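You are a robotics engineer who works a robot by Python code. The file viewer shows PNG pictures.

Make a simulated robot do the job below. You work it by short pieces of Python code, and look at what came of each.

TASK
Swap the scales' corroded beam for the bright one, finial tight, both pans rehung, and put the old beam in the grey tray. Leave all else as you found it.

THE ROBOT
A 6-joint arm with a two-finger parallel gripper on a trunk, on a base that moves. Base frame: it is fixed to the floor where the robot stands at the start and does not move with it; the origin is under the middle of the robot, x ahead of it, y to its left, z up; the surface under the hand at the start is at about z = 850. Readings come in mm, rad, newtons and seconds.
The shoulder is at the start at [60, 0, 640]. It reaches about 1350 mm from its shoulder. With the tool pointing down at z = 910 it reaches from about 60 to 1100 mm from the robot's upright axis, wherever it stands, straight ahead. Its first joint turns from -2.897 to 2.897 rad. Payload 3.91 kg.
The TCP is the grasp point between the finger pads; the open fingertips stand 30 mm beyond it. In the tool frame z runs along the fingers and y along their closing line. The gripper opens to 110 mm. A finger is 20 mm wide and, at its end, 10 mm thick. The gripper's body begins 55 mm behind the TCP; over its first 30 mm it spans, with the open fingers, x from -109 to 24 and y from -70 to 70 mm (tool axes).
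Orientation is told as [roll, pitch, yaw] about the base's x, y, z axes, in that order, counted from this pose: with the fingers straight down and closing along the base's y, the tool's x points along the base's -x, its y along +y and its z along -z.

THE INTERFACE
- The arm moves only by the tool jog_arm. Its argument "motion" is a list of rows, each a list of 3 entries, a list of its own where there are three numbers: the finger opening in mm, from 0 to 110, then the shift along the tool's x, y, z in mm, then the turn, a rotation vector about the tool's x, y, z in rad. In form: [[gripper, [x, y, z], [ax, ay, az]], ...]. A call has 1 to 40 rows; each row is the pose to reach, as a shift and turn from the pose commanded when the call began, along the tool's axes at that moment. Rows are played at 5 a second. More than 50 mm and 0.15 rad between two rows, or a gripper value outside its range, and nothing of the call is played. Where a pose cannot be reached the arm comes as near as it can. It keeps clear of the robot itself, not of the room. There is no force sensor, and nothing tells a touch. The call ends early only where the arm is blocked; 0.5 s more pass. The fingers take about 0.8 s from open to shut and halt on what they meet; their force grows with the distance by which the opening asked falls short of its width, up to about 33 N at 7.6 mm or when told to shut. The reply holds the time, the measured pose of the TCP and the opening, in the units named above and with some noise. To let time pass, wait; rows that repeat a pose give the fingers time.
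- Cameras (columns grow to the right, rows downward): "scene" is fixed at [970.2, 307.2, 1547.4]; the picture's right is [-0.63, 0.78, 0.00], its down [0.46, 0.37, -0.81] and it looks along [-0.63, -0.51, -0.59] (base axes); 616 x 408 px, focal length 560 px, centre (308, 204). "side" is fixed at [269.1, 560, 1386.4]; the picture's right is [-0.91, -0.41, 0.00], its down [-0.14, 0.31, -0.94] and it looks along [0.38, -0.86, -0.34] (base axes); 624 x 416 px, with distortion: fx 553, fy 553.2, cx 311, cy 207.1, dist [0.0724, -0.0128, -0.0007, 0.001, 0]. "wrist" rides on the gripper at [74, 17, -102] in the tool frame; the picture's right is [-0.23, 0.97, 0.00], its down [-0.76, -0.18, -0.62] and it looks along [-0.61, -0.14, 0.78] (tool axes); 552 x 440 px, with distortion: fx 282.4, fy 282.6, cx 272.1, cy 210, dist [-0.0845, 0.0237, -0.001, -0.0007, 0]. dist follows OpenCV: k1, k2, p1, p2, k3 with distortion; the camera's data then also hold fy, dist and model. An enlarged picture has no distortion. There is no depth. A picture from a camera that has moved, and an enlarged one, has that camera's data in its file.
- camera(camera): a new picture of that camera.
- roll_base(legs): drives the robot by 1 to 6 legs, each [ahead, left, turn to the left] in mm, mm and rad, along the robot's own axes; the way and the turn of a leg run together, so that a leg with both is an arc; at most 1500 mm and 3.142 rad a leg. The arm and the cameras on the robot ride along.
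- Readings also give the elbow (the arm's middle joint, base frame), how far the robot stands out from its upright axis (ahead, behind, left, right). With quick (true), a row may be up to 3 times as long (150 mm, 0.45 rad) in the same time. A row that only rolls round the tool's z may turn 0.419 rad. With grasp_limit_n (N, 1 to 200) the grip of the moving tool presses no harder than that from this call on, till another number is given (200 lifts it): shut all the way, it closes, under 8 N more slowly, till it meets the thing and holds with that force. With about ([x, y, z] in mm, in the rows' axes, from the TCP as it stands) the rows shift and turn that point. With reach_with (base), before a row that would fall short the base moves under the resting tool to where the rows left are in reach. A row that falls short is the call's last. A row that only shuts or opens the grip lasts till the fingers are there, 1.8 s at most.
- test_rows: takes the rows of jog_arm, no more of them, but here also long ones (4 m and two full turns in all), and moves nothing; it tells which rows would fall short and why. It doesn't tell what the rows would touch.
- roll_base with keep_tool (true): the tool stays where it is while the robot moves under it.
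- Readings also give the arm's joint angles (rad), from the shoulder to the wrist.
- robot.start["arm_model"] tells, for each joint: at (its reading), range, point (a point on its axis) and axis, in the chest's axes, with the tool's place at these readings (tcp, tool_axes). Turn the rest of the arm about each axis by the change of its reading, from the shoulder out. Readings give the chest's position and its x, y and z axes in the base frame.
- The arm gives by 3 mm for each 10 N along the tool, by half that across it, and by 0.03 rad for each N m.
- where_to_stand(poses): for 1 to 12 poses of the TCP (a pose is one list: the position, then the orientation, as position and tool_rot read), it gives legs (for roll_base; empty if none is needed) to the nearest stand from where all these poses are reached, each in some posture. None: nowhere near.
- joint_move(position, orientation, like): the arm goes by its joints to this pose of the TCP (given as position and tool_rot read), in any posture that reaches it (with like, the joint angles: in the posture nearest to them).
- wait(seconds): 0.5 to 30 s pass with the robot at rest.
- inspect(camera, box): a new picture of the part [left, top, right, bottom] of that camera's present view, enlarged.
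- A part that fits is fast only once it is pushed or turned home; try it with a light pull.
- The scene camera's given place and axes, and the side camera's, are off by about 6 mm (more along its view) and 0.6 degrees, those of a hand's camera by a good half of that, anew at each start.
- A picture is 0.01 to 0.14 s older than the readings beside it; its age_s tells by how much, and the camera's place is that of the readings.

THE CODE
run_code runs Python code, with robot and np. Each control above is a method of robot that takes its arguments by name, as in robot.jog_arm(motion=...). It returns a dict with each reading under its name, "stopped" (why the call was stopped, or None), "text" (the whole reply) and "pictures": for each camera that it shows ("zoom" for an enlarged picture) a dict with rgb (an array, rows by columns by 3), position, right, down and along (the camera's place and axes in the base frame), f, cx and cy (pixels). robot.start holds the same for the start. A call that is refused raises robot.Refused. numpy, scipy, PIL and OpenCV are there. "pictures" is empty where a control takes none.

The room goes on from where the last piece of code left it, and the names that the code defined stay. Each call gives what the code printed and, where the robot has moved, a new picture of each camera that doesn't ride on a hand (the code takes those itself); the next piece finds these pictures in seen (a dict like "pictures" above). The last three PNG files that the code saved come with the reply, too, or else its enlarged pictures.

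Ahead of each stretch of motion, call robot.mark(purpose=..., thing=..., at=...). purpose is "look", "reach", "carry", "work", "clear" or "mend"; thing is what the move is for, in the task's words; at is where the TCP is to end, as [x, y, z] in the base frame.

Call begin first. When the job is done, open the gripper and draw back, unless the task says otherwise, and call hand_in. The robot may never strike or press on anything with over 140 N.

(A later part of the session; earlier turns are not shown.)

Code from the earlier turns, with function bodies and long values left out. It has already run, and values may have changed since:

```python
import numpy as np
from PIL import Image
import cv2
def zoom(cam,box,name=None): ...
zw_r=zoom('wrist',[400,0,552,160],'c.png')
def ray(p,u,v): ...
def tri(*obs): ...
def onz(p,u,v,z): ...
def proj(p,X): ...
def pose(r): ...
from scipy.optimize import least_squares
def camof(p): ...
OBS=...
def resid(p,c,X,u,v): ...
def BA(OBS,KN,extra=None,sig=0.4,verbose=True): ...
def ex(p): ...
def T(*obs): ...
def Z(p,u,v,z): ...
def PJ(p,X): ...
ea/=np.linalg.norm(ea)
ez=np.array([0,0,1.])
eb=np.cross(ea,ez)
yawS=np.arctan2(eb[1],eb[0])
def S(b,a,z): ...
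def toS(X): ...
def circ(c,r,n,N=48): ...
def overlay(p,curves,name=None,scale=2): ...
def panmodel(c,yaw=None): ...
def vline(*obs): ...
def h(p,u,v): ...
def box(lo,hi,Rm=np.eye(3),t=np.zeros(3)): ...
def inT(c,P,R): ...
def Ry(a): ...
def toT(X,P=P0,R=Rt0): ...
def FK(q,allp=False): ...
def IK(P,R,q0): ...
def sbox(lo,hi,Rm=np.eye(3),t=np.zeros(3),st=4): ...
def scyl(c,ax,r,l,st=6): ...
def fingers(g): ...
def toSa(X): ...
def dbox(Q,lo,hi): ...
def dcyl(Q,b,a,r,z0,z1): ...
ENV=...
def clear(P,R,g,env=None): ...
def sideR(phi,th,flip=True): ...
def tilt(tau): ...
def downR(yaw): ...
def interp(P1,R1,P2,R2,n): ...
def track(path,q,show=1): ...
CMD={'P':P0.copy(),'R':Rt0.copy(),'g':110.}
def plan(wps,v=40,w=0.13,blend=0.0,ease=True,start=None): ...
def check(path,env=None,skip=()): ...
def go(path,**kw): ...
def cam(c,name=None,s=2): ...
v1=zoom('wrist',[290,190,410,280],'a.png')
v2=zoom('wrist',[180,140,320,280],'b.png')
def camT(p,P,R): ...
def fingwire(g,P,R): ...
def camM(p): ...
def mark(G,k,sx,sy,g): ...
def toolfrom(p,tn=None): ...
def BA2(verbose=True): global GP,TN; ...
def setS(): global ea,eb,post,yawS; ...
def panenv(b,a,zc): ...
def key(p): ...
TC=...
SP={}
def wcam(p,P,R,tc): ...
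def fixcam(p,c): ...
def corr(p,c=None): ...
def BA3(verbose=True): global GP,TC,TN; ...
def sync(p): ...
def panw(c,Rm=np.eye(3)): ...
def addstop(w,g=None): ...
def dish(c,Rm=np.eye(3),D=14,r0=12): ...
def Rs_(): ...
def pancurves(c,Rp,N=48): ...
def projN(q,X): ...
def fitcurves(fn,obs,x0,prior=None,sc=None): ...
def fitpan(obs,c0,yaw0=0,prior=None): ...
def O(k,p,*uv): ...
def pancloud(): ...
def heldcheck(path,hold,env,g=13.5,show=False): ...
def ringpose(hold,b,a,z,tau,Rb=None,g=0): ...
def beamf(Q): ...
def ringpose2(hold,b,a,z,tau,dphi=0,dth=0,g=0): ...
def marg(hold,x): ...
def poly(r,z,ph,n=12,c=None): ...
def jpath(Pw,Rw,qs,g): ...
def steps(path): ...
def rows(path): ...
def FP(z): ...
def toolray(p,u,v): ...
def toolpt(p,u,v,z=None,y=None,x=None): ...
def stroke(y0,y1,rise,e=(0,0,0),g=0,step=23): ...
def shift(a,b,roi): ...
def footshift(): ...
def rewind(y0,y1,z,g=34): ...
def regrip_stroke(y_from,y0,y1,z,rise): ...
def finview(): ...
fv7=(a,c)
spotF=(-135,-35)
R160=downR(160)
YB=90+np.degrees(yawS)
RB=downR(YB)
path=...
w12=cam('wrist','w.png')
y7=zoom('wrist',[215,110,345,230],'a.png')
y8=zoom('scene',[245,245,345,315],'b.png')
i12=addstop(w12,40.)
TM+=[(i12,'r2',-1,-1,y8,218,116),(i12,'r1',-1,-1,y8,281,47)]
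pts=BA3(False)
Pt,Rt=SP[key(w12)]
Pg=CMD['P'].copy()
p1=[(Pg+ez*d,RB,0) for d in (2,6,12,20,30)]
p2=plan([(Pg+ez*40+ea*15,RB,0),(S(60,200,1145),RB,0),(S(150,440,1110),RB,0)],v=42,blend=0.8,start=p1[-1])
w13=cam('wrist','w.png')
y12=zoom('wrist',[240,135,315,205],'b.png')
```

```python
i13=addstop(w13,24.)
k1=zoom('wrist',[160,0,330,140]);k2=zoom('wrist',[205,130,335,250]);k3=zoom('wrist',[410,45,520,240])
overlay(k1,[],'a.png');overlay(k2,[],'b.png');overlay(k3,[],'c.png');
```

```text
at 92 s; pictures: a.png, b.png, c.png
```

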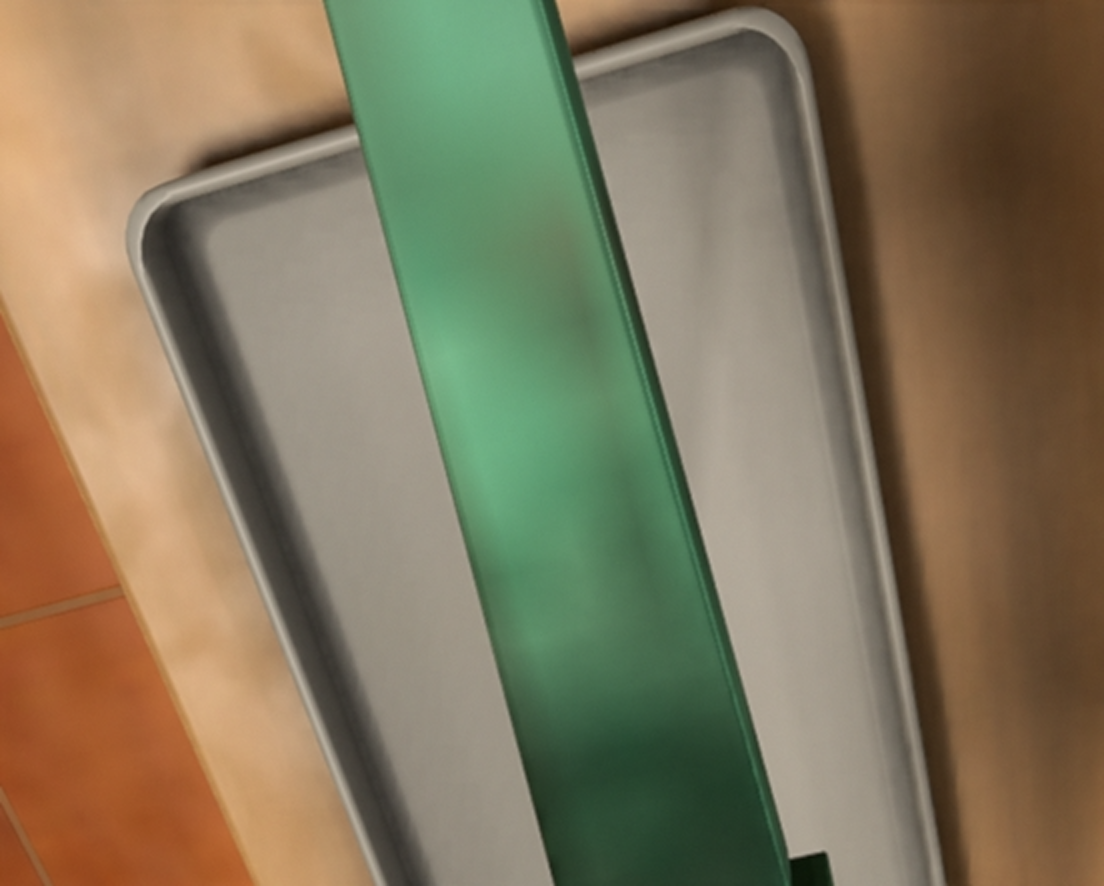

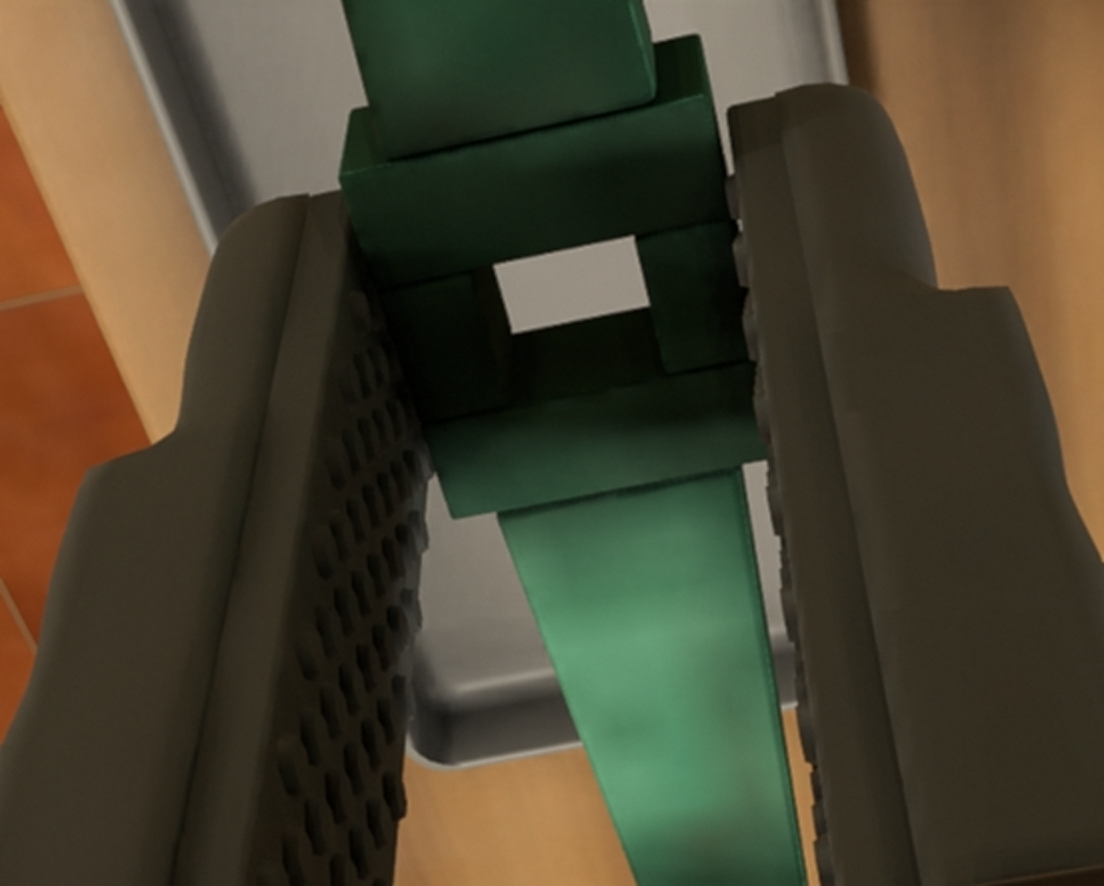

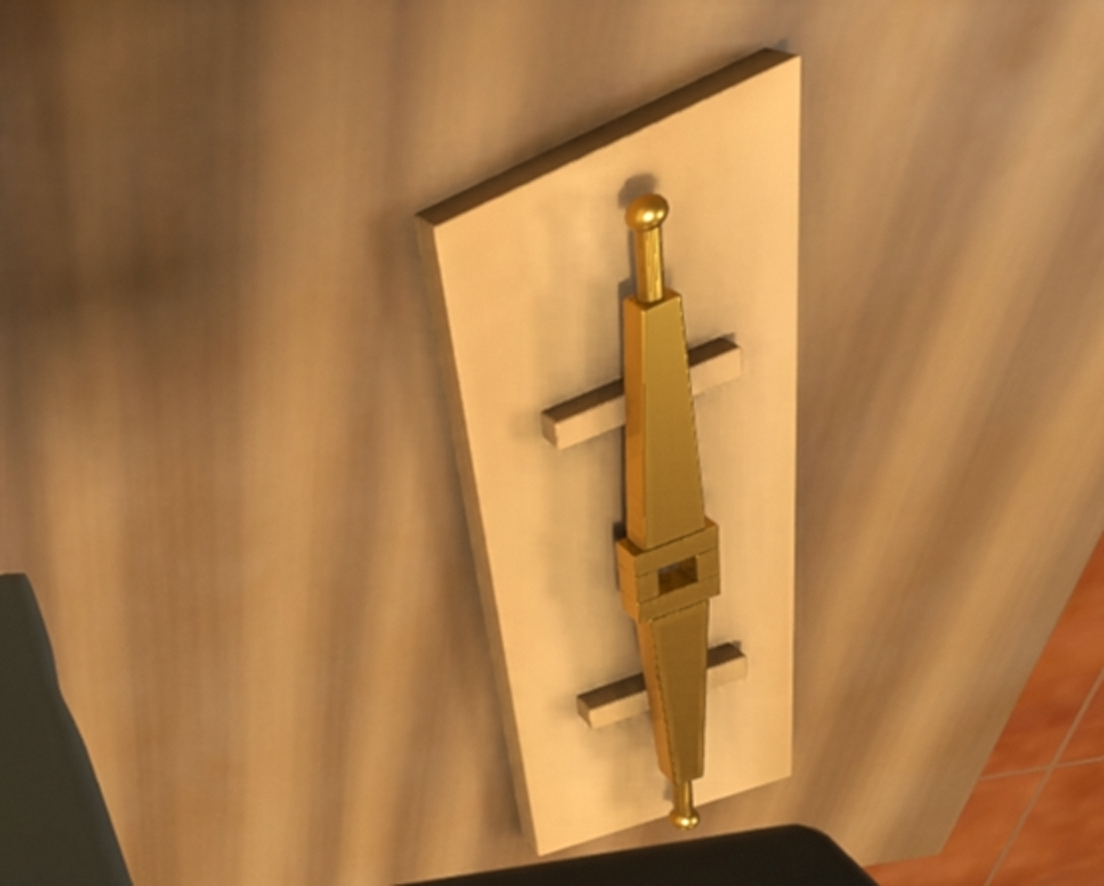

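```python
print('tray near-left corner',[ (toS(x[0]),x[1]) for x in [T(h(k1,787,30),(v2,181,243)),T(h(k1,787,30),(zw_r,436,232)),T(h(k1,140,205),(zw_r,409,410))]])
for z in (872,880):
    print(z,[toS(Z(*h(*a),z)).tolist() for a in [(k1,160,190),(k1,740,12),(k1,133,260),(k1,378,880),(k1,806,80),(k1,940,880),(k2,440,767),(k2,790,707),(k2,412,745),(k2,213,245)]])
print('floor',[toS(Z(*h(*a),853)).tolist() for a in [(k1,210,230),(k1,760,68),(k2,440,700)]])
bN=T(h(k3,647,213),(v1,220,231));print('near ball',toS(bN[0]),bN[1])
print('board',[ (toS(x[0]),x[1]) for x in [T(h(k3,435,226),(v1,109,230)),T(h(k3,800,56),(v1,296,138)),T(h(k3,417,215),(v1,108,211))]])
for z in (868,872,876):
    a=Z(*h(k3,647,213),z);b=Z(*h(k3,685,819),z);print(z,toS(a),toS(b),np.linalg.norm(a-b))
```

```text
tray near-left corner [(array([124. , 379.3, 871.6]), [1.0, 1.0]), (array([124.6, 378.8, 872.1]), [1.8, 1.8]), (array([234.5, 377.4, 876.7]), [0.5, 0.5])]
872 [[231.3, 376.6, 872.0], [130.1, 375.9, 872.0], [240.3, 384.9, 872.0], [239.5, 502.9, 872.0], [121.5, 387.0, 872.0], [121.0, 531.2, 872.0], [233.7, 676.1, 872.0], [154.1, 676.7, 872.0], [237.9, 668.0, 872.0], [239.0, 538.5, 872.0]]
880 [[229.0, 376.4, 880.0], [130.2, 375.8, 880.0], [237.7, 384.5, 880.0], [237.0, 499.7, 880.0], [121.8, 386.7, 880.0], [121.3, 527.4, 880.0], [231.3, 668.8, 880.0], [153.6, 669.5, 880.0], [235.5, 661.0, 880.0], [236.6, 534.6, 880.0]]
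floor [[230.6, 384.7, 853.0], [128.2, 384.5, 853.0], [233.6, 672.7, 853.0]]
near ball [-70.7 505.5 879.8] [1.3, 1.3]
board [(array([-23.9, 501.9, 864.8]), [1.2, 1.2]), (array([-112.2,  481.4,  861.9]), [1.0, 1.0]), (array([-24.7, 502.6, 851.8]), [1.0, 1.0])]
868 [-79.2 511.4 868. ] [-141.2  753.1  868. ] 249.55025545969698
872 [-76.7 509.7 872. ] [-138.1  748.7  872. ] 246.72713673205865
876 [-74.2 508.1 876. ] [-134.8  744.2  876. ] 243.68085685995112
at 92 s; pictures: none, as the robot has not moved
```

```python
ENV['tray']=lambda Q:np.maximum(dbox(Q,(121,376,850),(239,675,874)),-dbox(Q,(126,381,853),(234,670,1900)))
path=plan([(S(178,520,1010),RB,0),(S(180,526,900),RB,0)],v=40,blend=1.0)+[(S(180,526,893),RB,0),(S(180,526,889),RB,0)]
check([(P,R,24) for P,R,g in path]);print(steps(path))
r=go(path)
w14=cam('wrist','w.png');print(toolfrom(w14)[0]-CMD['P'])
```

```text
rows 10 joint margin 0.28 max dq 0.06 q end [-0.68  0.48  0.    1.27  0.    1.4  -1.04] clear [('fing-tray', 6.0), ('fing-table', 8.8), ('copper-tray', 39.6), ('copper-table', 63.4), ('rail-tray', 70.0)]
(np.float64(34.467060718872276), 2.2081315530242164e-16)
t 94.2 stopped None pos [727.8, 537.9, 890.0] err [-2.5 -0.9  1. ] [-0.0017  0.0048 -0.0049] gap 23.8 q [-0.677, 0.463, 0.0, 1.285, 0.002, 1.393, -1.038]
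[-2.09508218 -1.33673349  1.22103396]
at 94 s; pictures: scene, side, w.png
```

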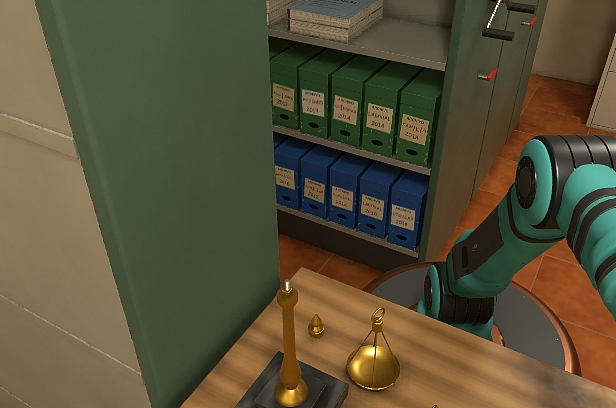

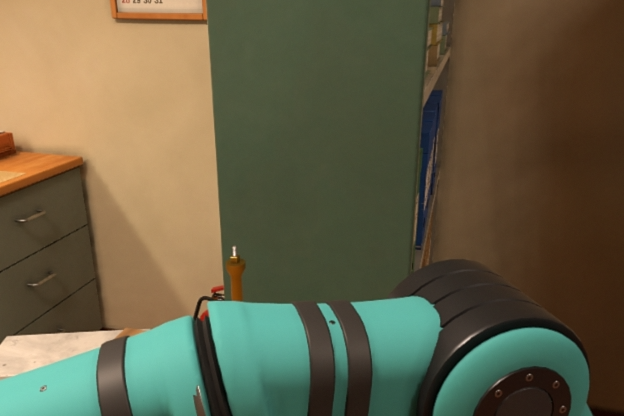

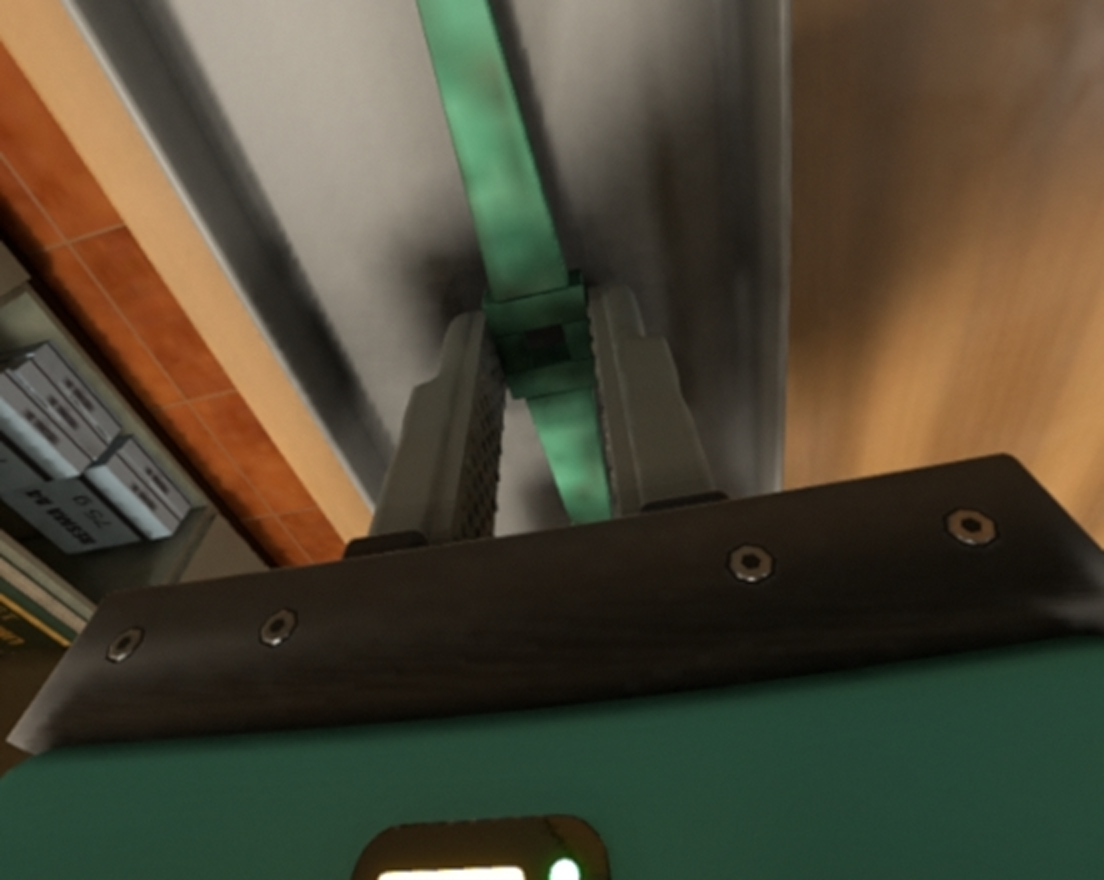

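```python
Pd=S(180,526,882.8)
r=go([(S(180,526,885.5),RB,0),(Pd,RB,0),(Pd,RB,0),(Pd,RB,40)])
k4=zoom('wrist',[205,130,335,250],'a.png')
robot.mark(purpose='reach',thing='bright beam',at=S(-101,622.5,907).round(0).tolist())
RN=downR(YB+14.4)
path=plan([(S(180,526,955),RB,40),(S(0,590,1000),downR(YB+9),40),(S(-101,622.5,985),RN,40),(S(-101,622.5,945),RN,40)],v=38,blend=0.9)
check(path);print(steps(path))
r=go(path)
w15=cam('wrist','w.png');k5=zoom('wrist',[215,70,345,200],'b.png');print(toolfrom(w15)[0]-CMD['P'])
```

```text
t 95.3 stopped None pos [728.0, 537.9, 884.1] err [-2.3 -0.9  1.3] [-0.0017  0.0048 -0.0049] gap 39.7 q [-0.679, 0.464, 0.0, 1.292, 0.002, 1.384, -1.038]
rows 12 joint margin 0.5 max dq 0.06 q end [-1.    0.19  0.    1.58  0.    1.37 -0.97] clear [('fing-tray', 20.6), ('fing-table', 23.4), ('copper-tray', 54.2), ('copper-table', 78.0), ('rail-tray', 84.6)]
(np.float64(37.78390323182747), 0.03296788572075965)
t 98.2 stopped None pos [436.5, 591.8, 943.5] err [-1.6 -0.7 -1.5] [-0.0018 -0.0008 -0.0012] gap 39.7 q [-1.007, 0.18, 0.0, 1.592, -0.002, 1.368, -0.963]
[-2.19689118 -1.57630679 -1.40761492]
at 98 s; pictures: scene, side, a.png, w.png, b.png
```

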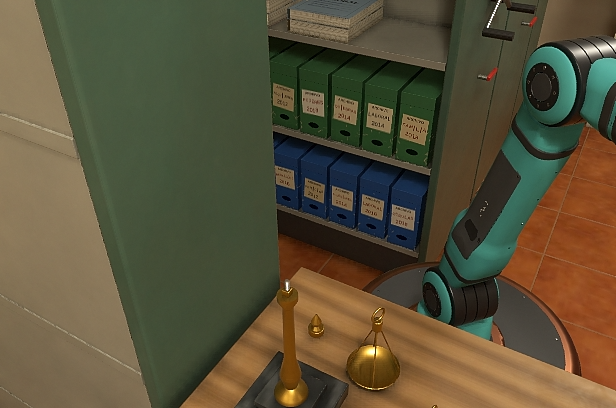

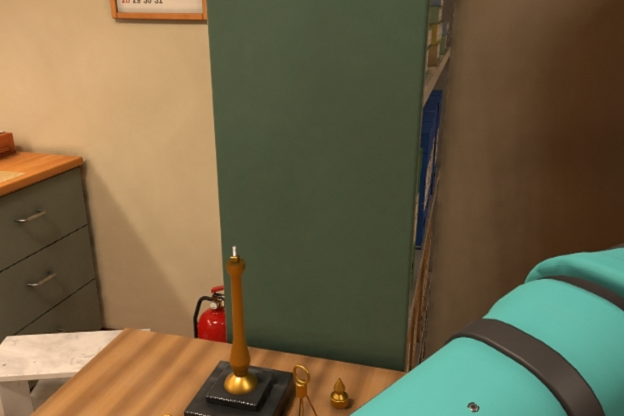

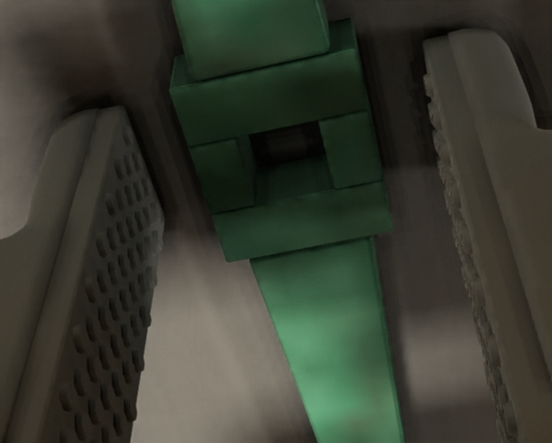

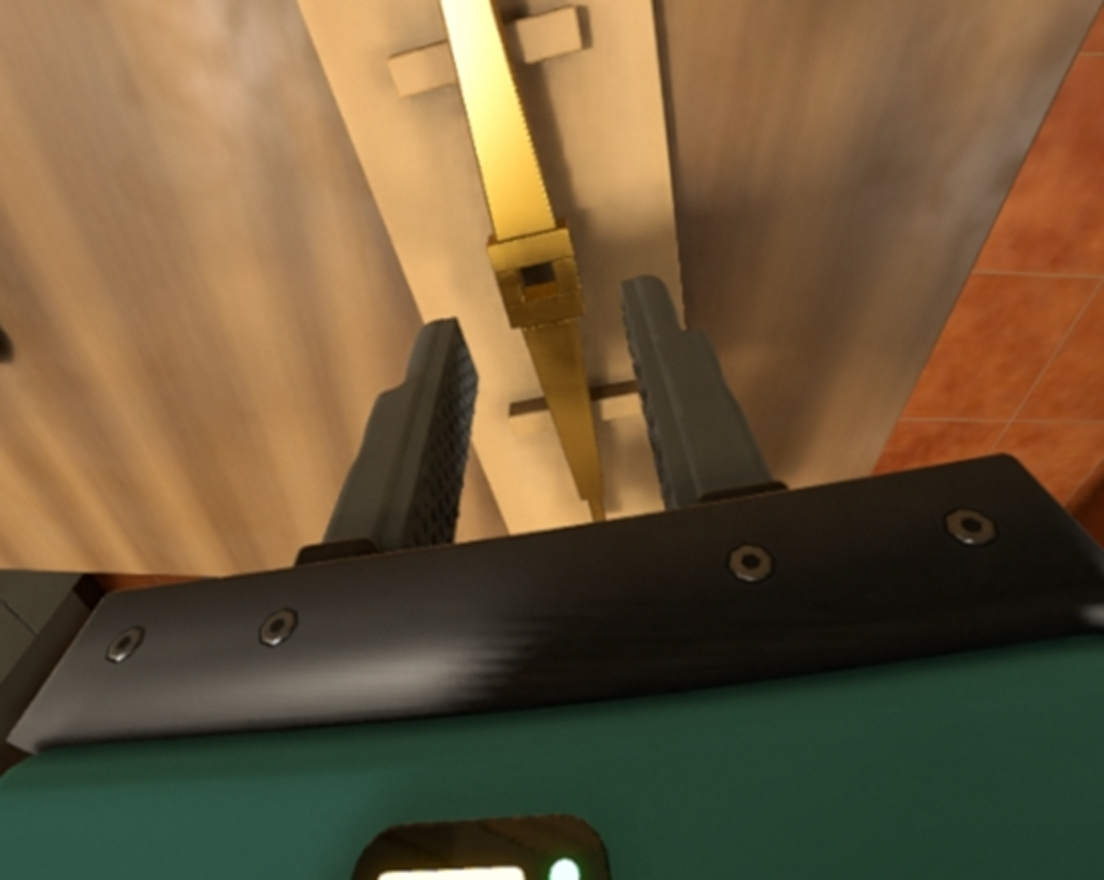

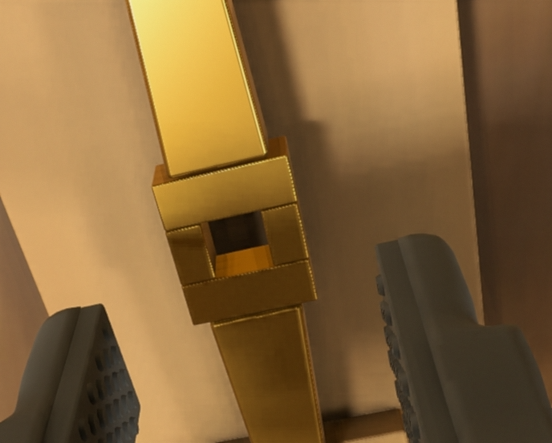

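```python
c5=[(152,186),(288,154),(316,298),(194,324)];c3=[(635,553),(718,525),(719,594),(638,619)]
X=[T((k5,*a),h(k3,*b)) for a,b in zip(c5,c3)];print([(toS(x[0]).tolist(),x[1]) for x in X])
HW,HL=11.9,13.85
def hubfit(p,cs,z0):
    def f(x):
        c,s=np.cos(x[3]),np.sin(x[3]);r=[]
        q=wcam(p,np.zeros(3),np.eye(3),TC)
        for (lx,ly),uv in zip([(HL,-HW),(HL,HW),(-HL,HW),(-HL,-HW)],cs):
            if uv is None: continue
            r+=list(proj(q,x[:3]+[c*lx-s*ly,s*lx+c*ly,0])-uv)
        return r
    s=least_squares(f,[0,0,z0,0]);return s.x.round(3),np.abs(s.fun).max().round(1)
print('old open',hubfit(y7,[(145,161),(329,118),(362,300),(198,330)],22))
print('old held',hubfit(y12,[(45,121),(361,48),None,(142,413)],22))
print('new',hubfit(k5,c5,58))
Pt,Rt=toolfrom(w15)
hn=hubfit(k5,c5,58)[0];print(toS(Pt+Rt@hn[:3]))
for z in (hn[2],):
    print('edges',[toolpt(*h(w15,u,v),z=z) for u,v in[(442,3),(487,3),(582,499),(600,495)]])
```

```text
[([-86.5, 610.3, 885.0], [0.3, 0.3]), ([-109.0, 604.8, 885.5], [0.9, 0.9]), ([-115.5, 631.5, 885.1], [1.0, 1.0]), ([-93.2, 637.4, 883.8], [0.3, 0.3])]
old open (array([4.6700e-01, 1.5590e+00, 2.2287e+01, 3.0000e-03]), np.float64(2.1))
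old held (array([ 4.4900e-01,  3.4000e-02,  2.1971e+01, -6.0000e-03]), np.float64(1.6))
new (array([ 3.6500e-01, -2.1010e+00,  6.1016e+01,  1.0000e-03]), np.float64(0.9))
[-101.3  621.4  882.6]
edges [array([73.41, -7.49, 61.02]), array([70.95,  2.63, 61.02]), array([-94.64,  -6.75,  61.02]), array([-94.04,   0.7 ,  61.02])]
at 98 s; pictures: none, as the robot has not moved
```

```python
Pg=CMD['P']+RN@np.array([0.5,-2.0,37.3])
path=plan([(Pg,RN,34)],v=13)+[(Pg,RN,0)]
r=go(path)
k6=zoom('wrist',[240,135,315,205],'a.png')
```

```text
t 99.9 stopped None pos [437.8, 593.2, 906.9] err [-2.3  0.4 -0.8] [ 0.0002 -0.0032  0.0008] gap 23.4 q [-1.005, 0.192, 0.0, 1.642, -0.003, 1.302, -0.963]
at 100 s; pictures: scene, side, a.png
```

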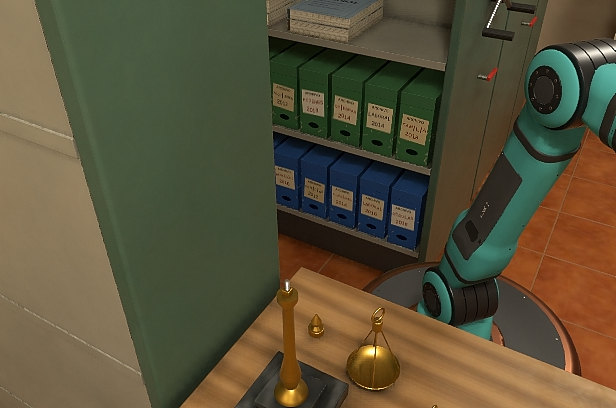

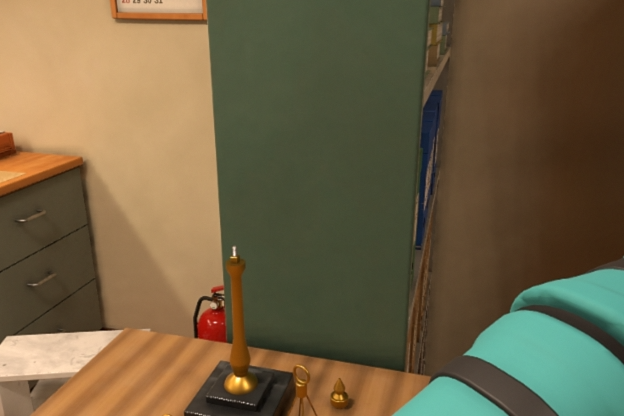

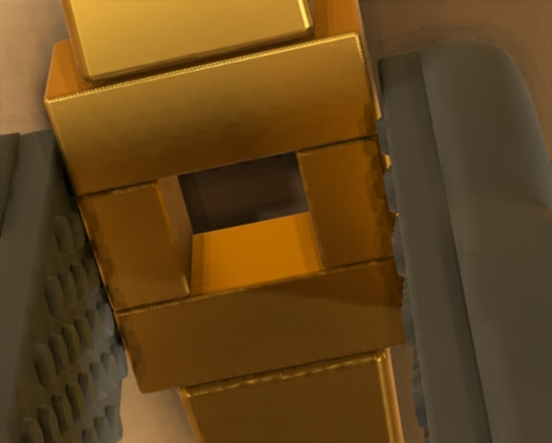

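```python
hn=hubfit(k6,[(44,101),(357,31),(407,345),(140,393)],23);print(hn)
robot.mark(purpose='carry',thing='bright beam',at=FP(1107).round(0).tolist())
e=hn[0][:3]*[1,1,0]
CMD['P']=CMD['P']+[-0.8,-0.4,0]
T1=FP(1133.5)-RB@e
Pg=CMD['P'].copy()
path=plan([(Pg+ez*70,RN,0),(S(-50,400,1110),downR(YB+8),0),(S(-5,150,1155),RB,0),(T1+ez*16+ea*12,RB,0)],v=42,blend=1.0,ease=True)
path+=[(T1+ez*9+ea*3,RB,0),(T1+ez*3,RB,0),(T1,RB,0)]
check([(P,R,24) for P,R,g in path],{k:v for k,v in ENV.items() if k!='beam'});print(steps(path))
BC=sbox((-125,-12,hn[0][2]),(125,12,hn[0][2]+9))
print(min((f(toSa(P+BC@R.T)).min().round(1),k) for P,R,g in path for k,f in ENV.items() if k!='beam'))
r=go(path)
w16=cam('wrist');k7=zoom('wrist',[240,125,320,205],'a.png');k8=zoom('scene',[245,245,345,315],'b.png');k9=zoom('side',[200,205,290,275],'c.png')
```

```text
(array([ 2.7300e-01, -5.2500e-01,  2.5194e+01,  1.3000e-02]), np.float64(6.6))
rows 22 joint margin 0.29 max dq 0.07 q end [ 0.01 -0.02  0.    1.49  0.    1.68 -1.73] clear [('fing-post', 10.7), ('fing-table', 49.8), ('cam-wall', 53.6), ('wrist-wall', 81.9), ('copper-post', 89.7)]
(np.float64(40.5168257209906), 0.02192950041875152)
(np.float64(2.3), 'post')
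t 105.2 stopped None pos [627.1, -7.6, 1134.0] err [-2.8  0.3  0.5] [-0.002  -0.0003  0.0021] gap 23.4 q [0.014, -0.037, 0.0, 1.494, -0.003, 1.681, -1.735]
at 105 s; pictures: scene, side, a.png, b.png, c.png
```

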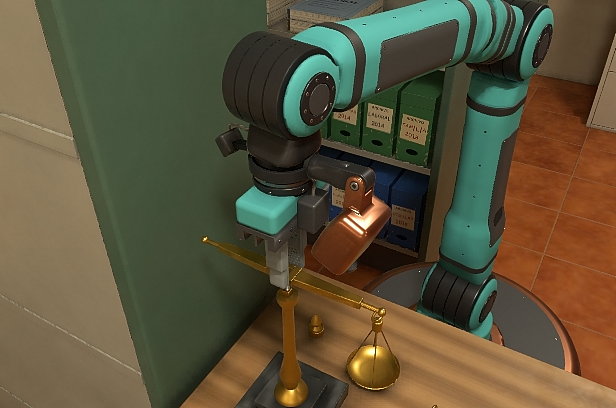

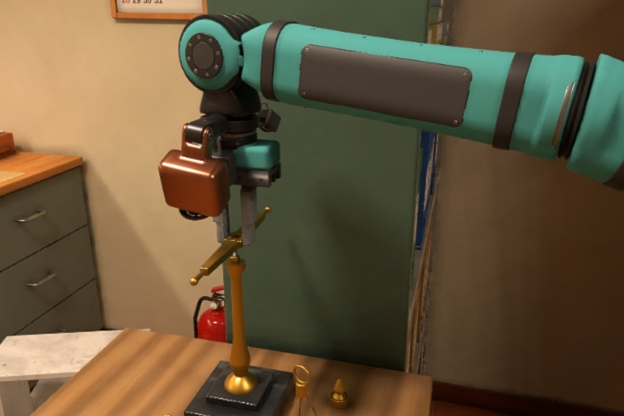

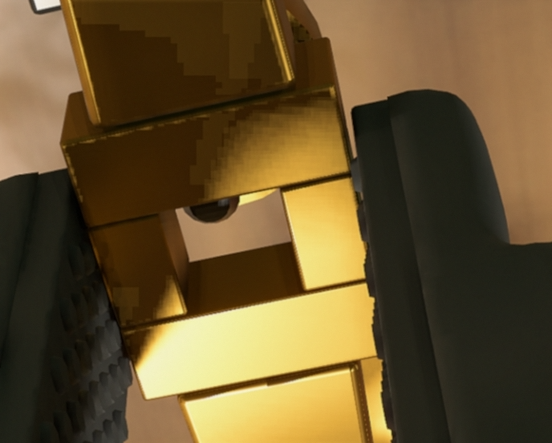

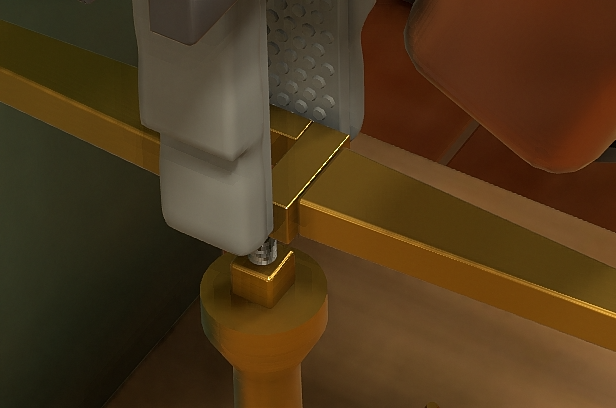

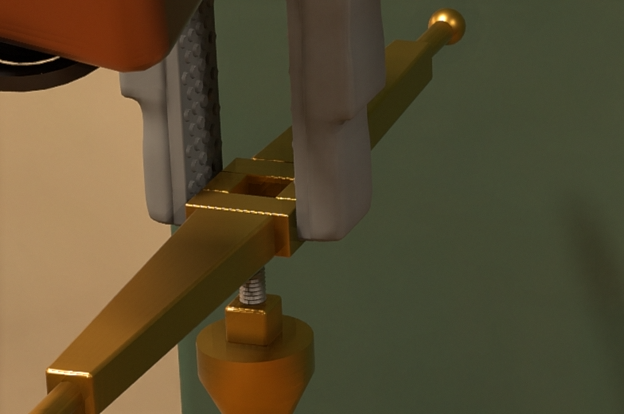

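```python
def beamviews():
    return dict(sL=zoom('scene',[185,222,245,277]),sR=zoom('scene',[350,290,410,345]),dL=zoom('side',[240,190,300,245]),dR=zoom('side',[165,260,225,315]))
bv=beamviews()
def mosaic(ps,name):
    ims=[cv2.resize(p['rgb'],(p['rgb'].shape[1],p['rgb'].shape[0]))[:408,:616] for p in ps]
    ims=[cv2.copyMakeBorder(i,0,408-i.shape[0],0,616-i.shape[1],cv2.BORDER_CONSTANT) for i in ims]
    while len(ims)%2: ims.append(np.zeros_like(ims[0]))
    Image.fromarray(np.vstack([np.hstack(ims[i:i+2]) for i in range(0,len(ims),2)])).save(name)
mosaic(list(bv.values()),'a.png')
overlay(k8,[],'b.png');overlay(k9,[],'c.png');
```

```text
at 105 s; pictures: a.png, b.png, c.png
```

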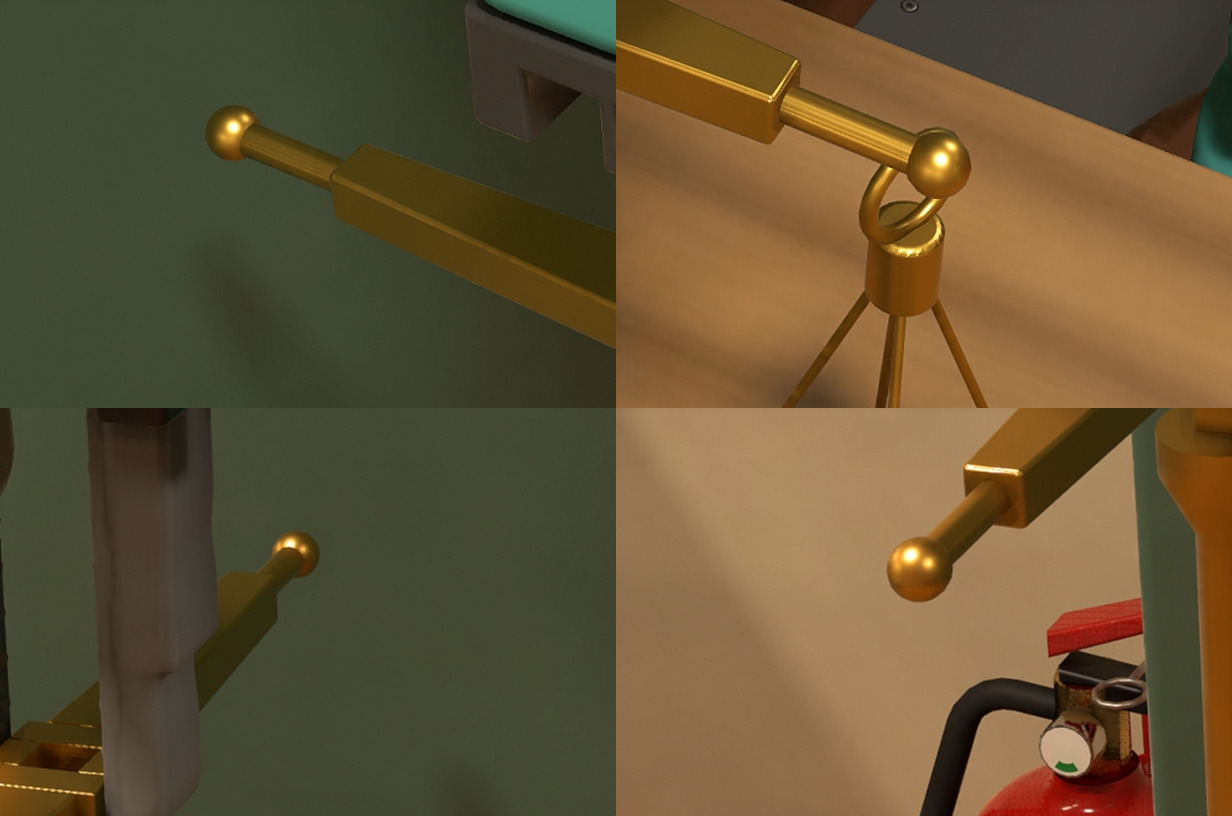

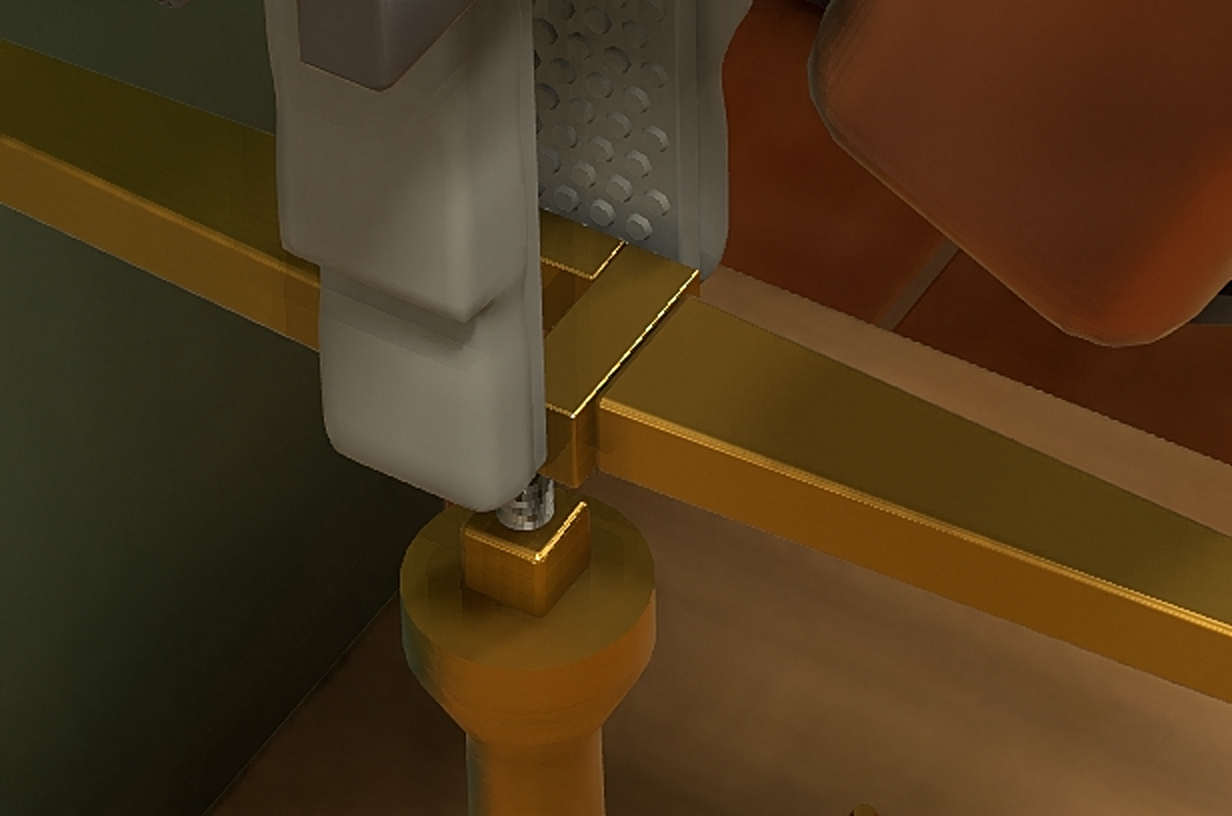

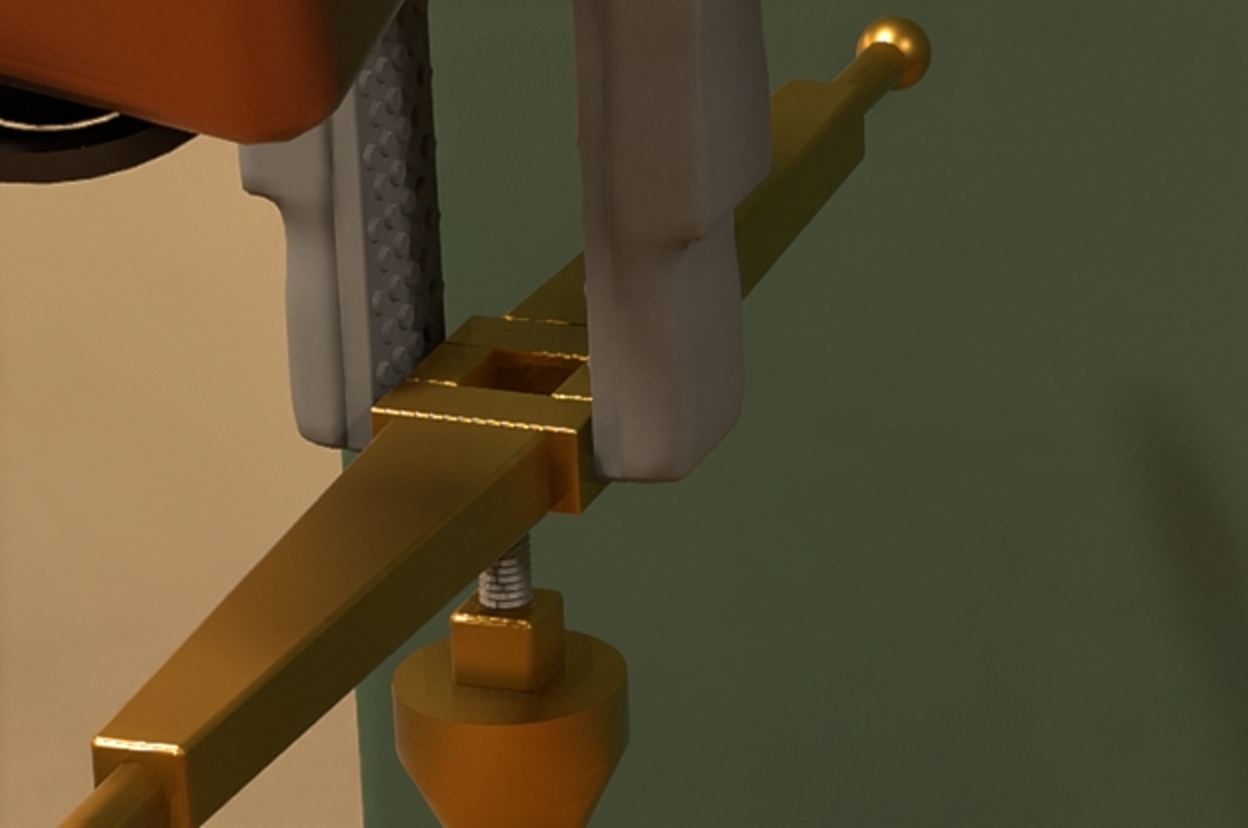

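```python
bL=T((bv['sL'],232,133),(bv['dL'],295,554-408));bR=T((bv['sR'],939-616,166),(bv['dR'],919-616,569-408))
print(toS(bL[0]),bL[1],toS(bR[0]),bR[1],'mid',toS((bL[0]+bR[0])/2))
print('old by same cams',toS(T(*OBS['ballL'][:2])[0]),toS(T(*OBS['ballR'][:2])[0]))
print('hub corners',toS(T(h(k8,574,415),h(k9,372,409))[0]),toS(T(h(k8,699,270),h(k9,578,431))[0]),toS(T(h(k8,576,488),h(k9,373,438))[0]) if 0 else '')
print('tenon',toS(T(h(k8,538,561),h(k9,452,614))[0]),toS(T(h(k8,588,503),h(k9,531,622))[0]),'base',toS(T(h(k8,541,617),h(k9,455,684))[0]))
print('stud now',toS(T((fv7[1],264,248),(fv7[0],232,267))[0]))
```

```text
[  -2.1 -121.3 1106.2] [0.0, 0.0] [  -2.7  118.8 1105.7] [0.1, 0.1] mid [  -2.4   -1.2 1106. ]
old by same cams [-1.0000e-01 -1.1990e+02  1.0798e+03] [-1.0000e-01  1.2000e+02  1.0799e+03]
hub corners [   9.1   12.5 1110.8] [ -14.6   12.3 1110.7] 
tenon [   4.7    4.7 1083.5] [  -4.7    4.8 1083.6] base [   4.6    4.8 1075.2]
stud now [-1.000e-01  3.000e-01  1.097e+03]
at 105 s; pictures: none, as the robot has not moved
```

```python
d=eb*2.5+ea*1.35;Pc=CMD['P']+d
r=go([(Pc-ez*1,RB,0),(Pc-ez*3.5,RB,0),(Pc-ez*8,RB,0),(Pc-ez*12.5,RB,0),(Pc-ez*15,RB,0)])
def beamviews(zc):
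    out={}
    for n,c,a in(('sL','scene',-120),('sR','scene',120),('dL','side',-120),('dR','side',120)):
        u,v=PJ(robot.start['pictures'][c],S(0,a,zc));out[n]=zoom(c,[int(u-30),int(v-27),int(u+30),int(v+28)])
    return out
bv=beamviews(1091);mosaic(list(bv.values()),'a.png')
k10=zoom('wrist',[240,135,315,205],'b.png')
print({n:PJ(p,S(0,-120 if n[1]=='L' else 120,1091)).round(1) for n,p in bv.items()})
```

```text
t 106.6 stopped None pos [630.0, -4.9, 1118.4] err [-2.2  1.3 -0.1] [-0.0023  0.0017  0.0021] gap 23.4 q [0.007, -0.035, 0.0, 1.52, -0.003, 1.655, -1.73]
{'sL': array([314.6, 204.1]), 'sR': array([315.4, 206.7]), 'dL': array([315. , 203.9]), 'dR': array([318.6, 207.9])}
at 107 s; pictures: scene, side, a.png, b.png
```

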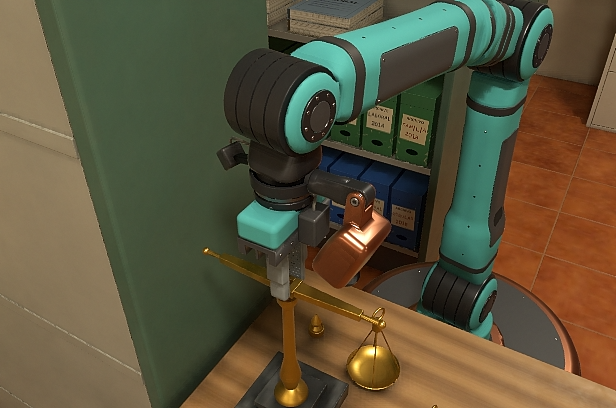

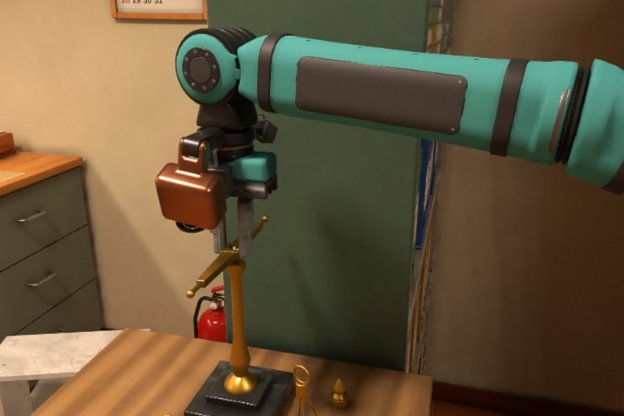

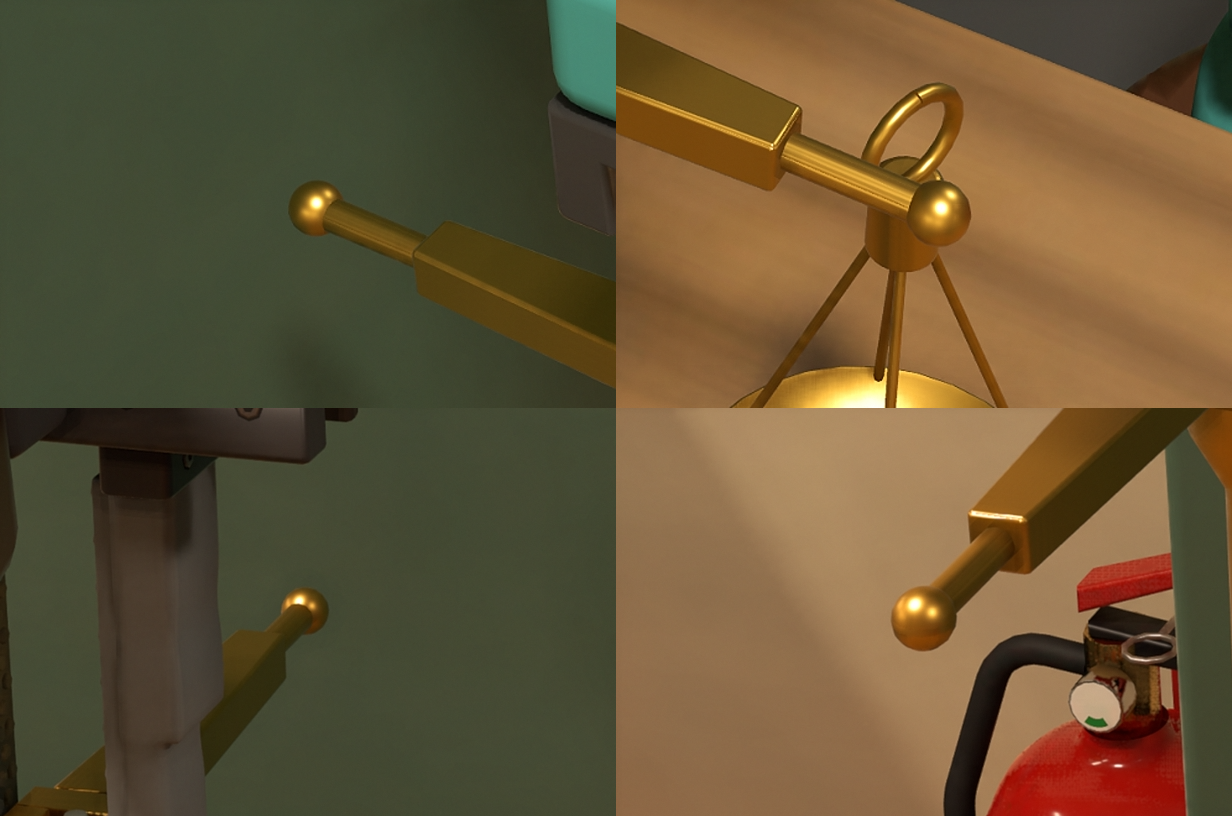

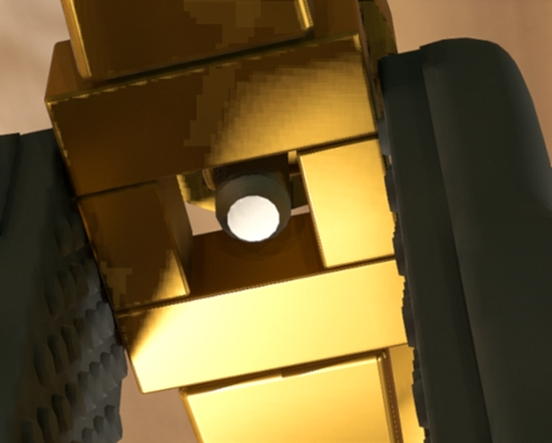

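```python
def beampose(bv,sL,sR,dL,dR):
    bL=T((bv['sL'],*sL),(bv['dL'],dL[0],dL[1]-408));bR=T((bv['sR'],sR[0]-616,sR[1]),(bv['dR'],dR[0]-616,dR[1]-408))
    print(toS(bL[0]),bL[1],toS(bR[0]),bR[1],'mid',toS((bL[0]+bR[0])/2));return bL[0],bR[0]
bL,bR=beampose(bv,(315,208),(939,213),(304.5,611),(923.5,618))
```

```text
[   1.6 -118.5 1091.7] [0.2, 0.2] [9.0000e-01 1.2160e+02 1.0914e+03] [0.0, 0.0] mid [   1.2    1.6 1091.6]
at 107 s; pictures: none, as the robot has not moved
```

```python
Pc=CMD['P']-eb*0.9-ea*1.1
r=go([(Pc-ez*0.5,RB,0),(Pc-ez*1.5,RB,0),(Pc-ez*2.8,RB,0),(Pc-ez*4.2,RB,0),(Pc-ez*5.6,RB,0)])
bv=beamviews(1086);mosaic(list(bv.values()),'a.png')
k11=zoom('wrist',[240,135,315,205],'b.png')
print({n:PJ(p,S(0,-120 if n[1]=='L' else 120,1086)).round(1) for n,p in bv.items()})
```

```text
t 107.9 stopped None pos [632.2, -6.0, 1117.1] err [0.8 1.4 4.2] [-0.001  -0.0001  0.0021] gap 23.4 q [0.012, -0.035, 0.0, 1.525, -0.002, 1.649, -1.733]
{'sL': array([310.5, 204.1]), 'sR': array([313. , 200.4]), 'dL': array([315.7, 204.5]), 'dR': array([313.4, 208.4])}
at 108 s; pictures: scene, side, a.png, b.png
```

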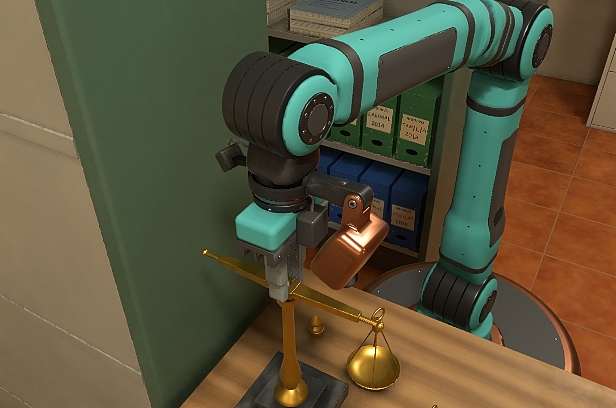

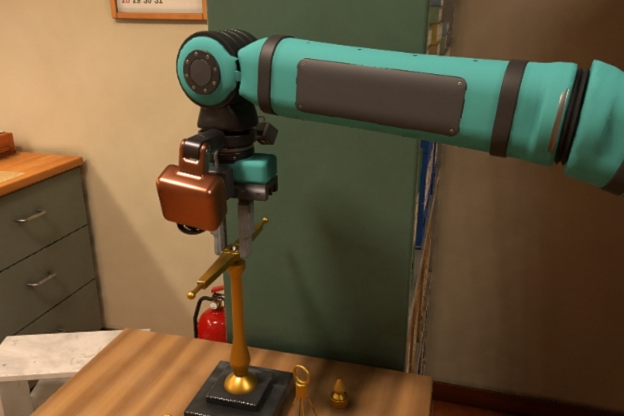

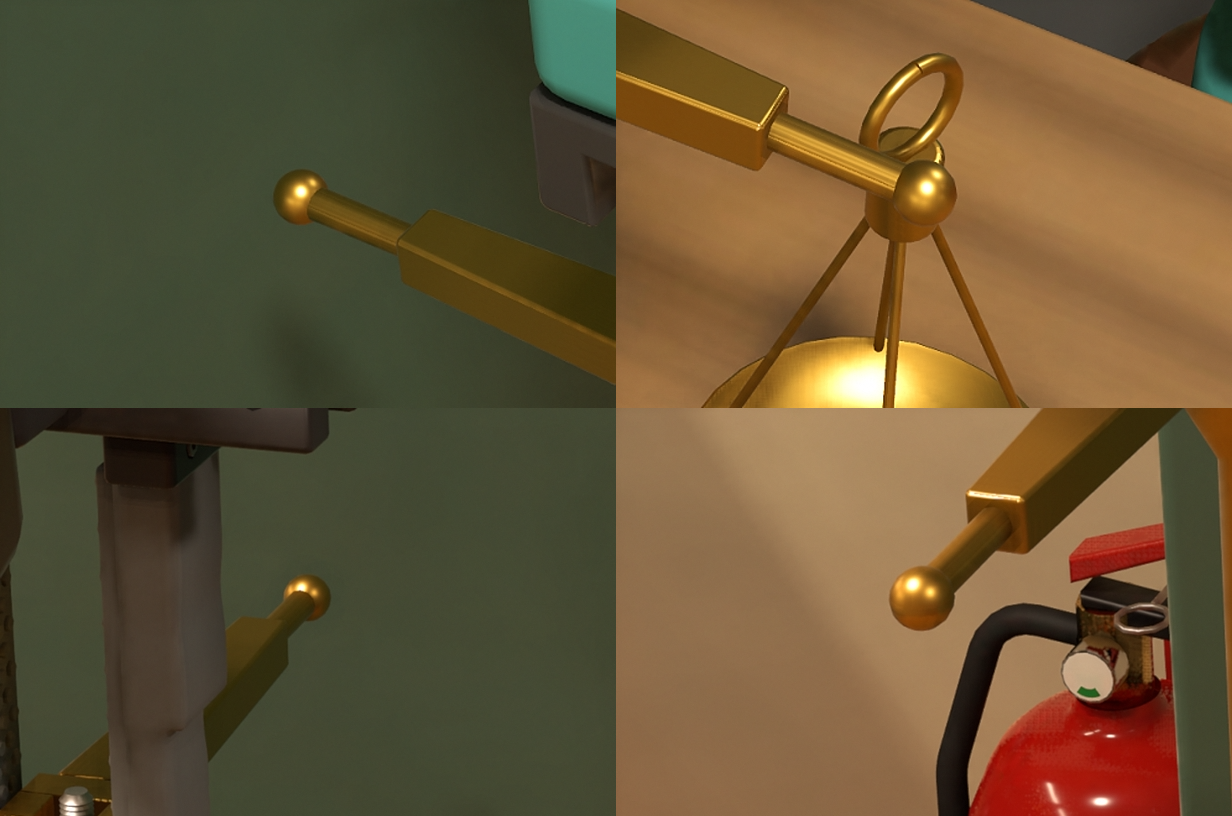

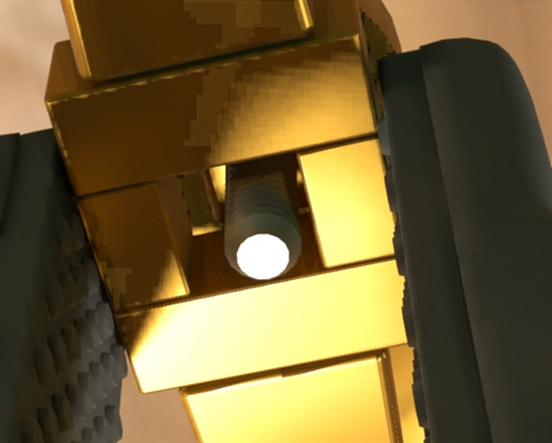

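```python
bL,bR=beampose(bv,(300.5,197),(924.5,193),(306.5,598),(922,598))
a=zoom('scene',[245,245,345,315]);b=zoom('side',[200,205,290,275])
print('post shift',shift(k8,a,(195,300,335,400)),shift(k9,b,(190,340,320,410)))
mosaic([a,b],'a.png')
```

```text
[   1.9 -120.2 1088.9] [0.0, 0.0] [   1.2  119.6 1088.6] [0.0, 0.0] mid [ 1.6000e+00 -3.0000e-01  1.0888e+03]
post shift (np.float64(0.0), np.float64(0.4), 0.43) (np.float64(0.1), np.float64(0.1), 0.67)
at 108 s; pictures: a.png
```

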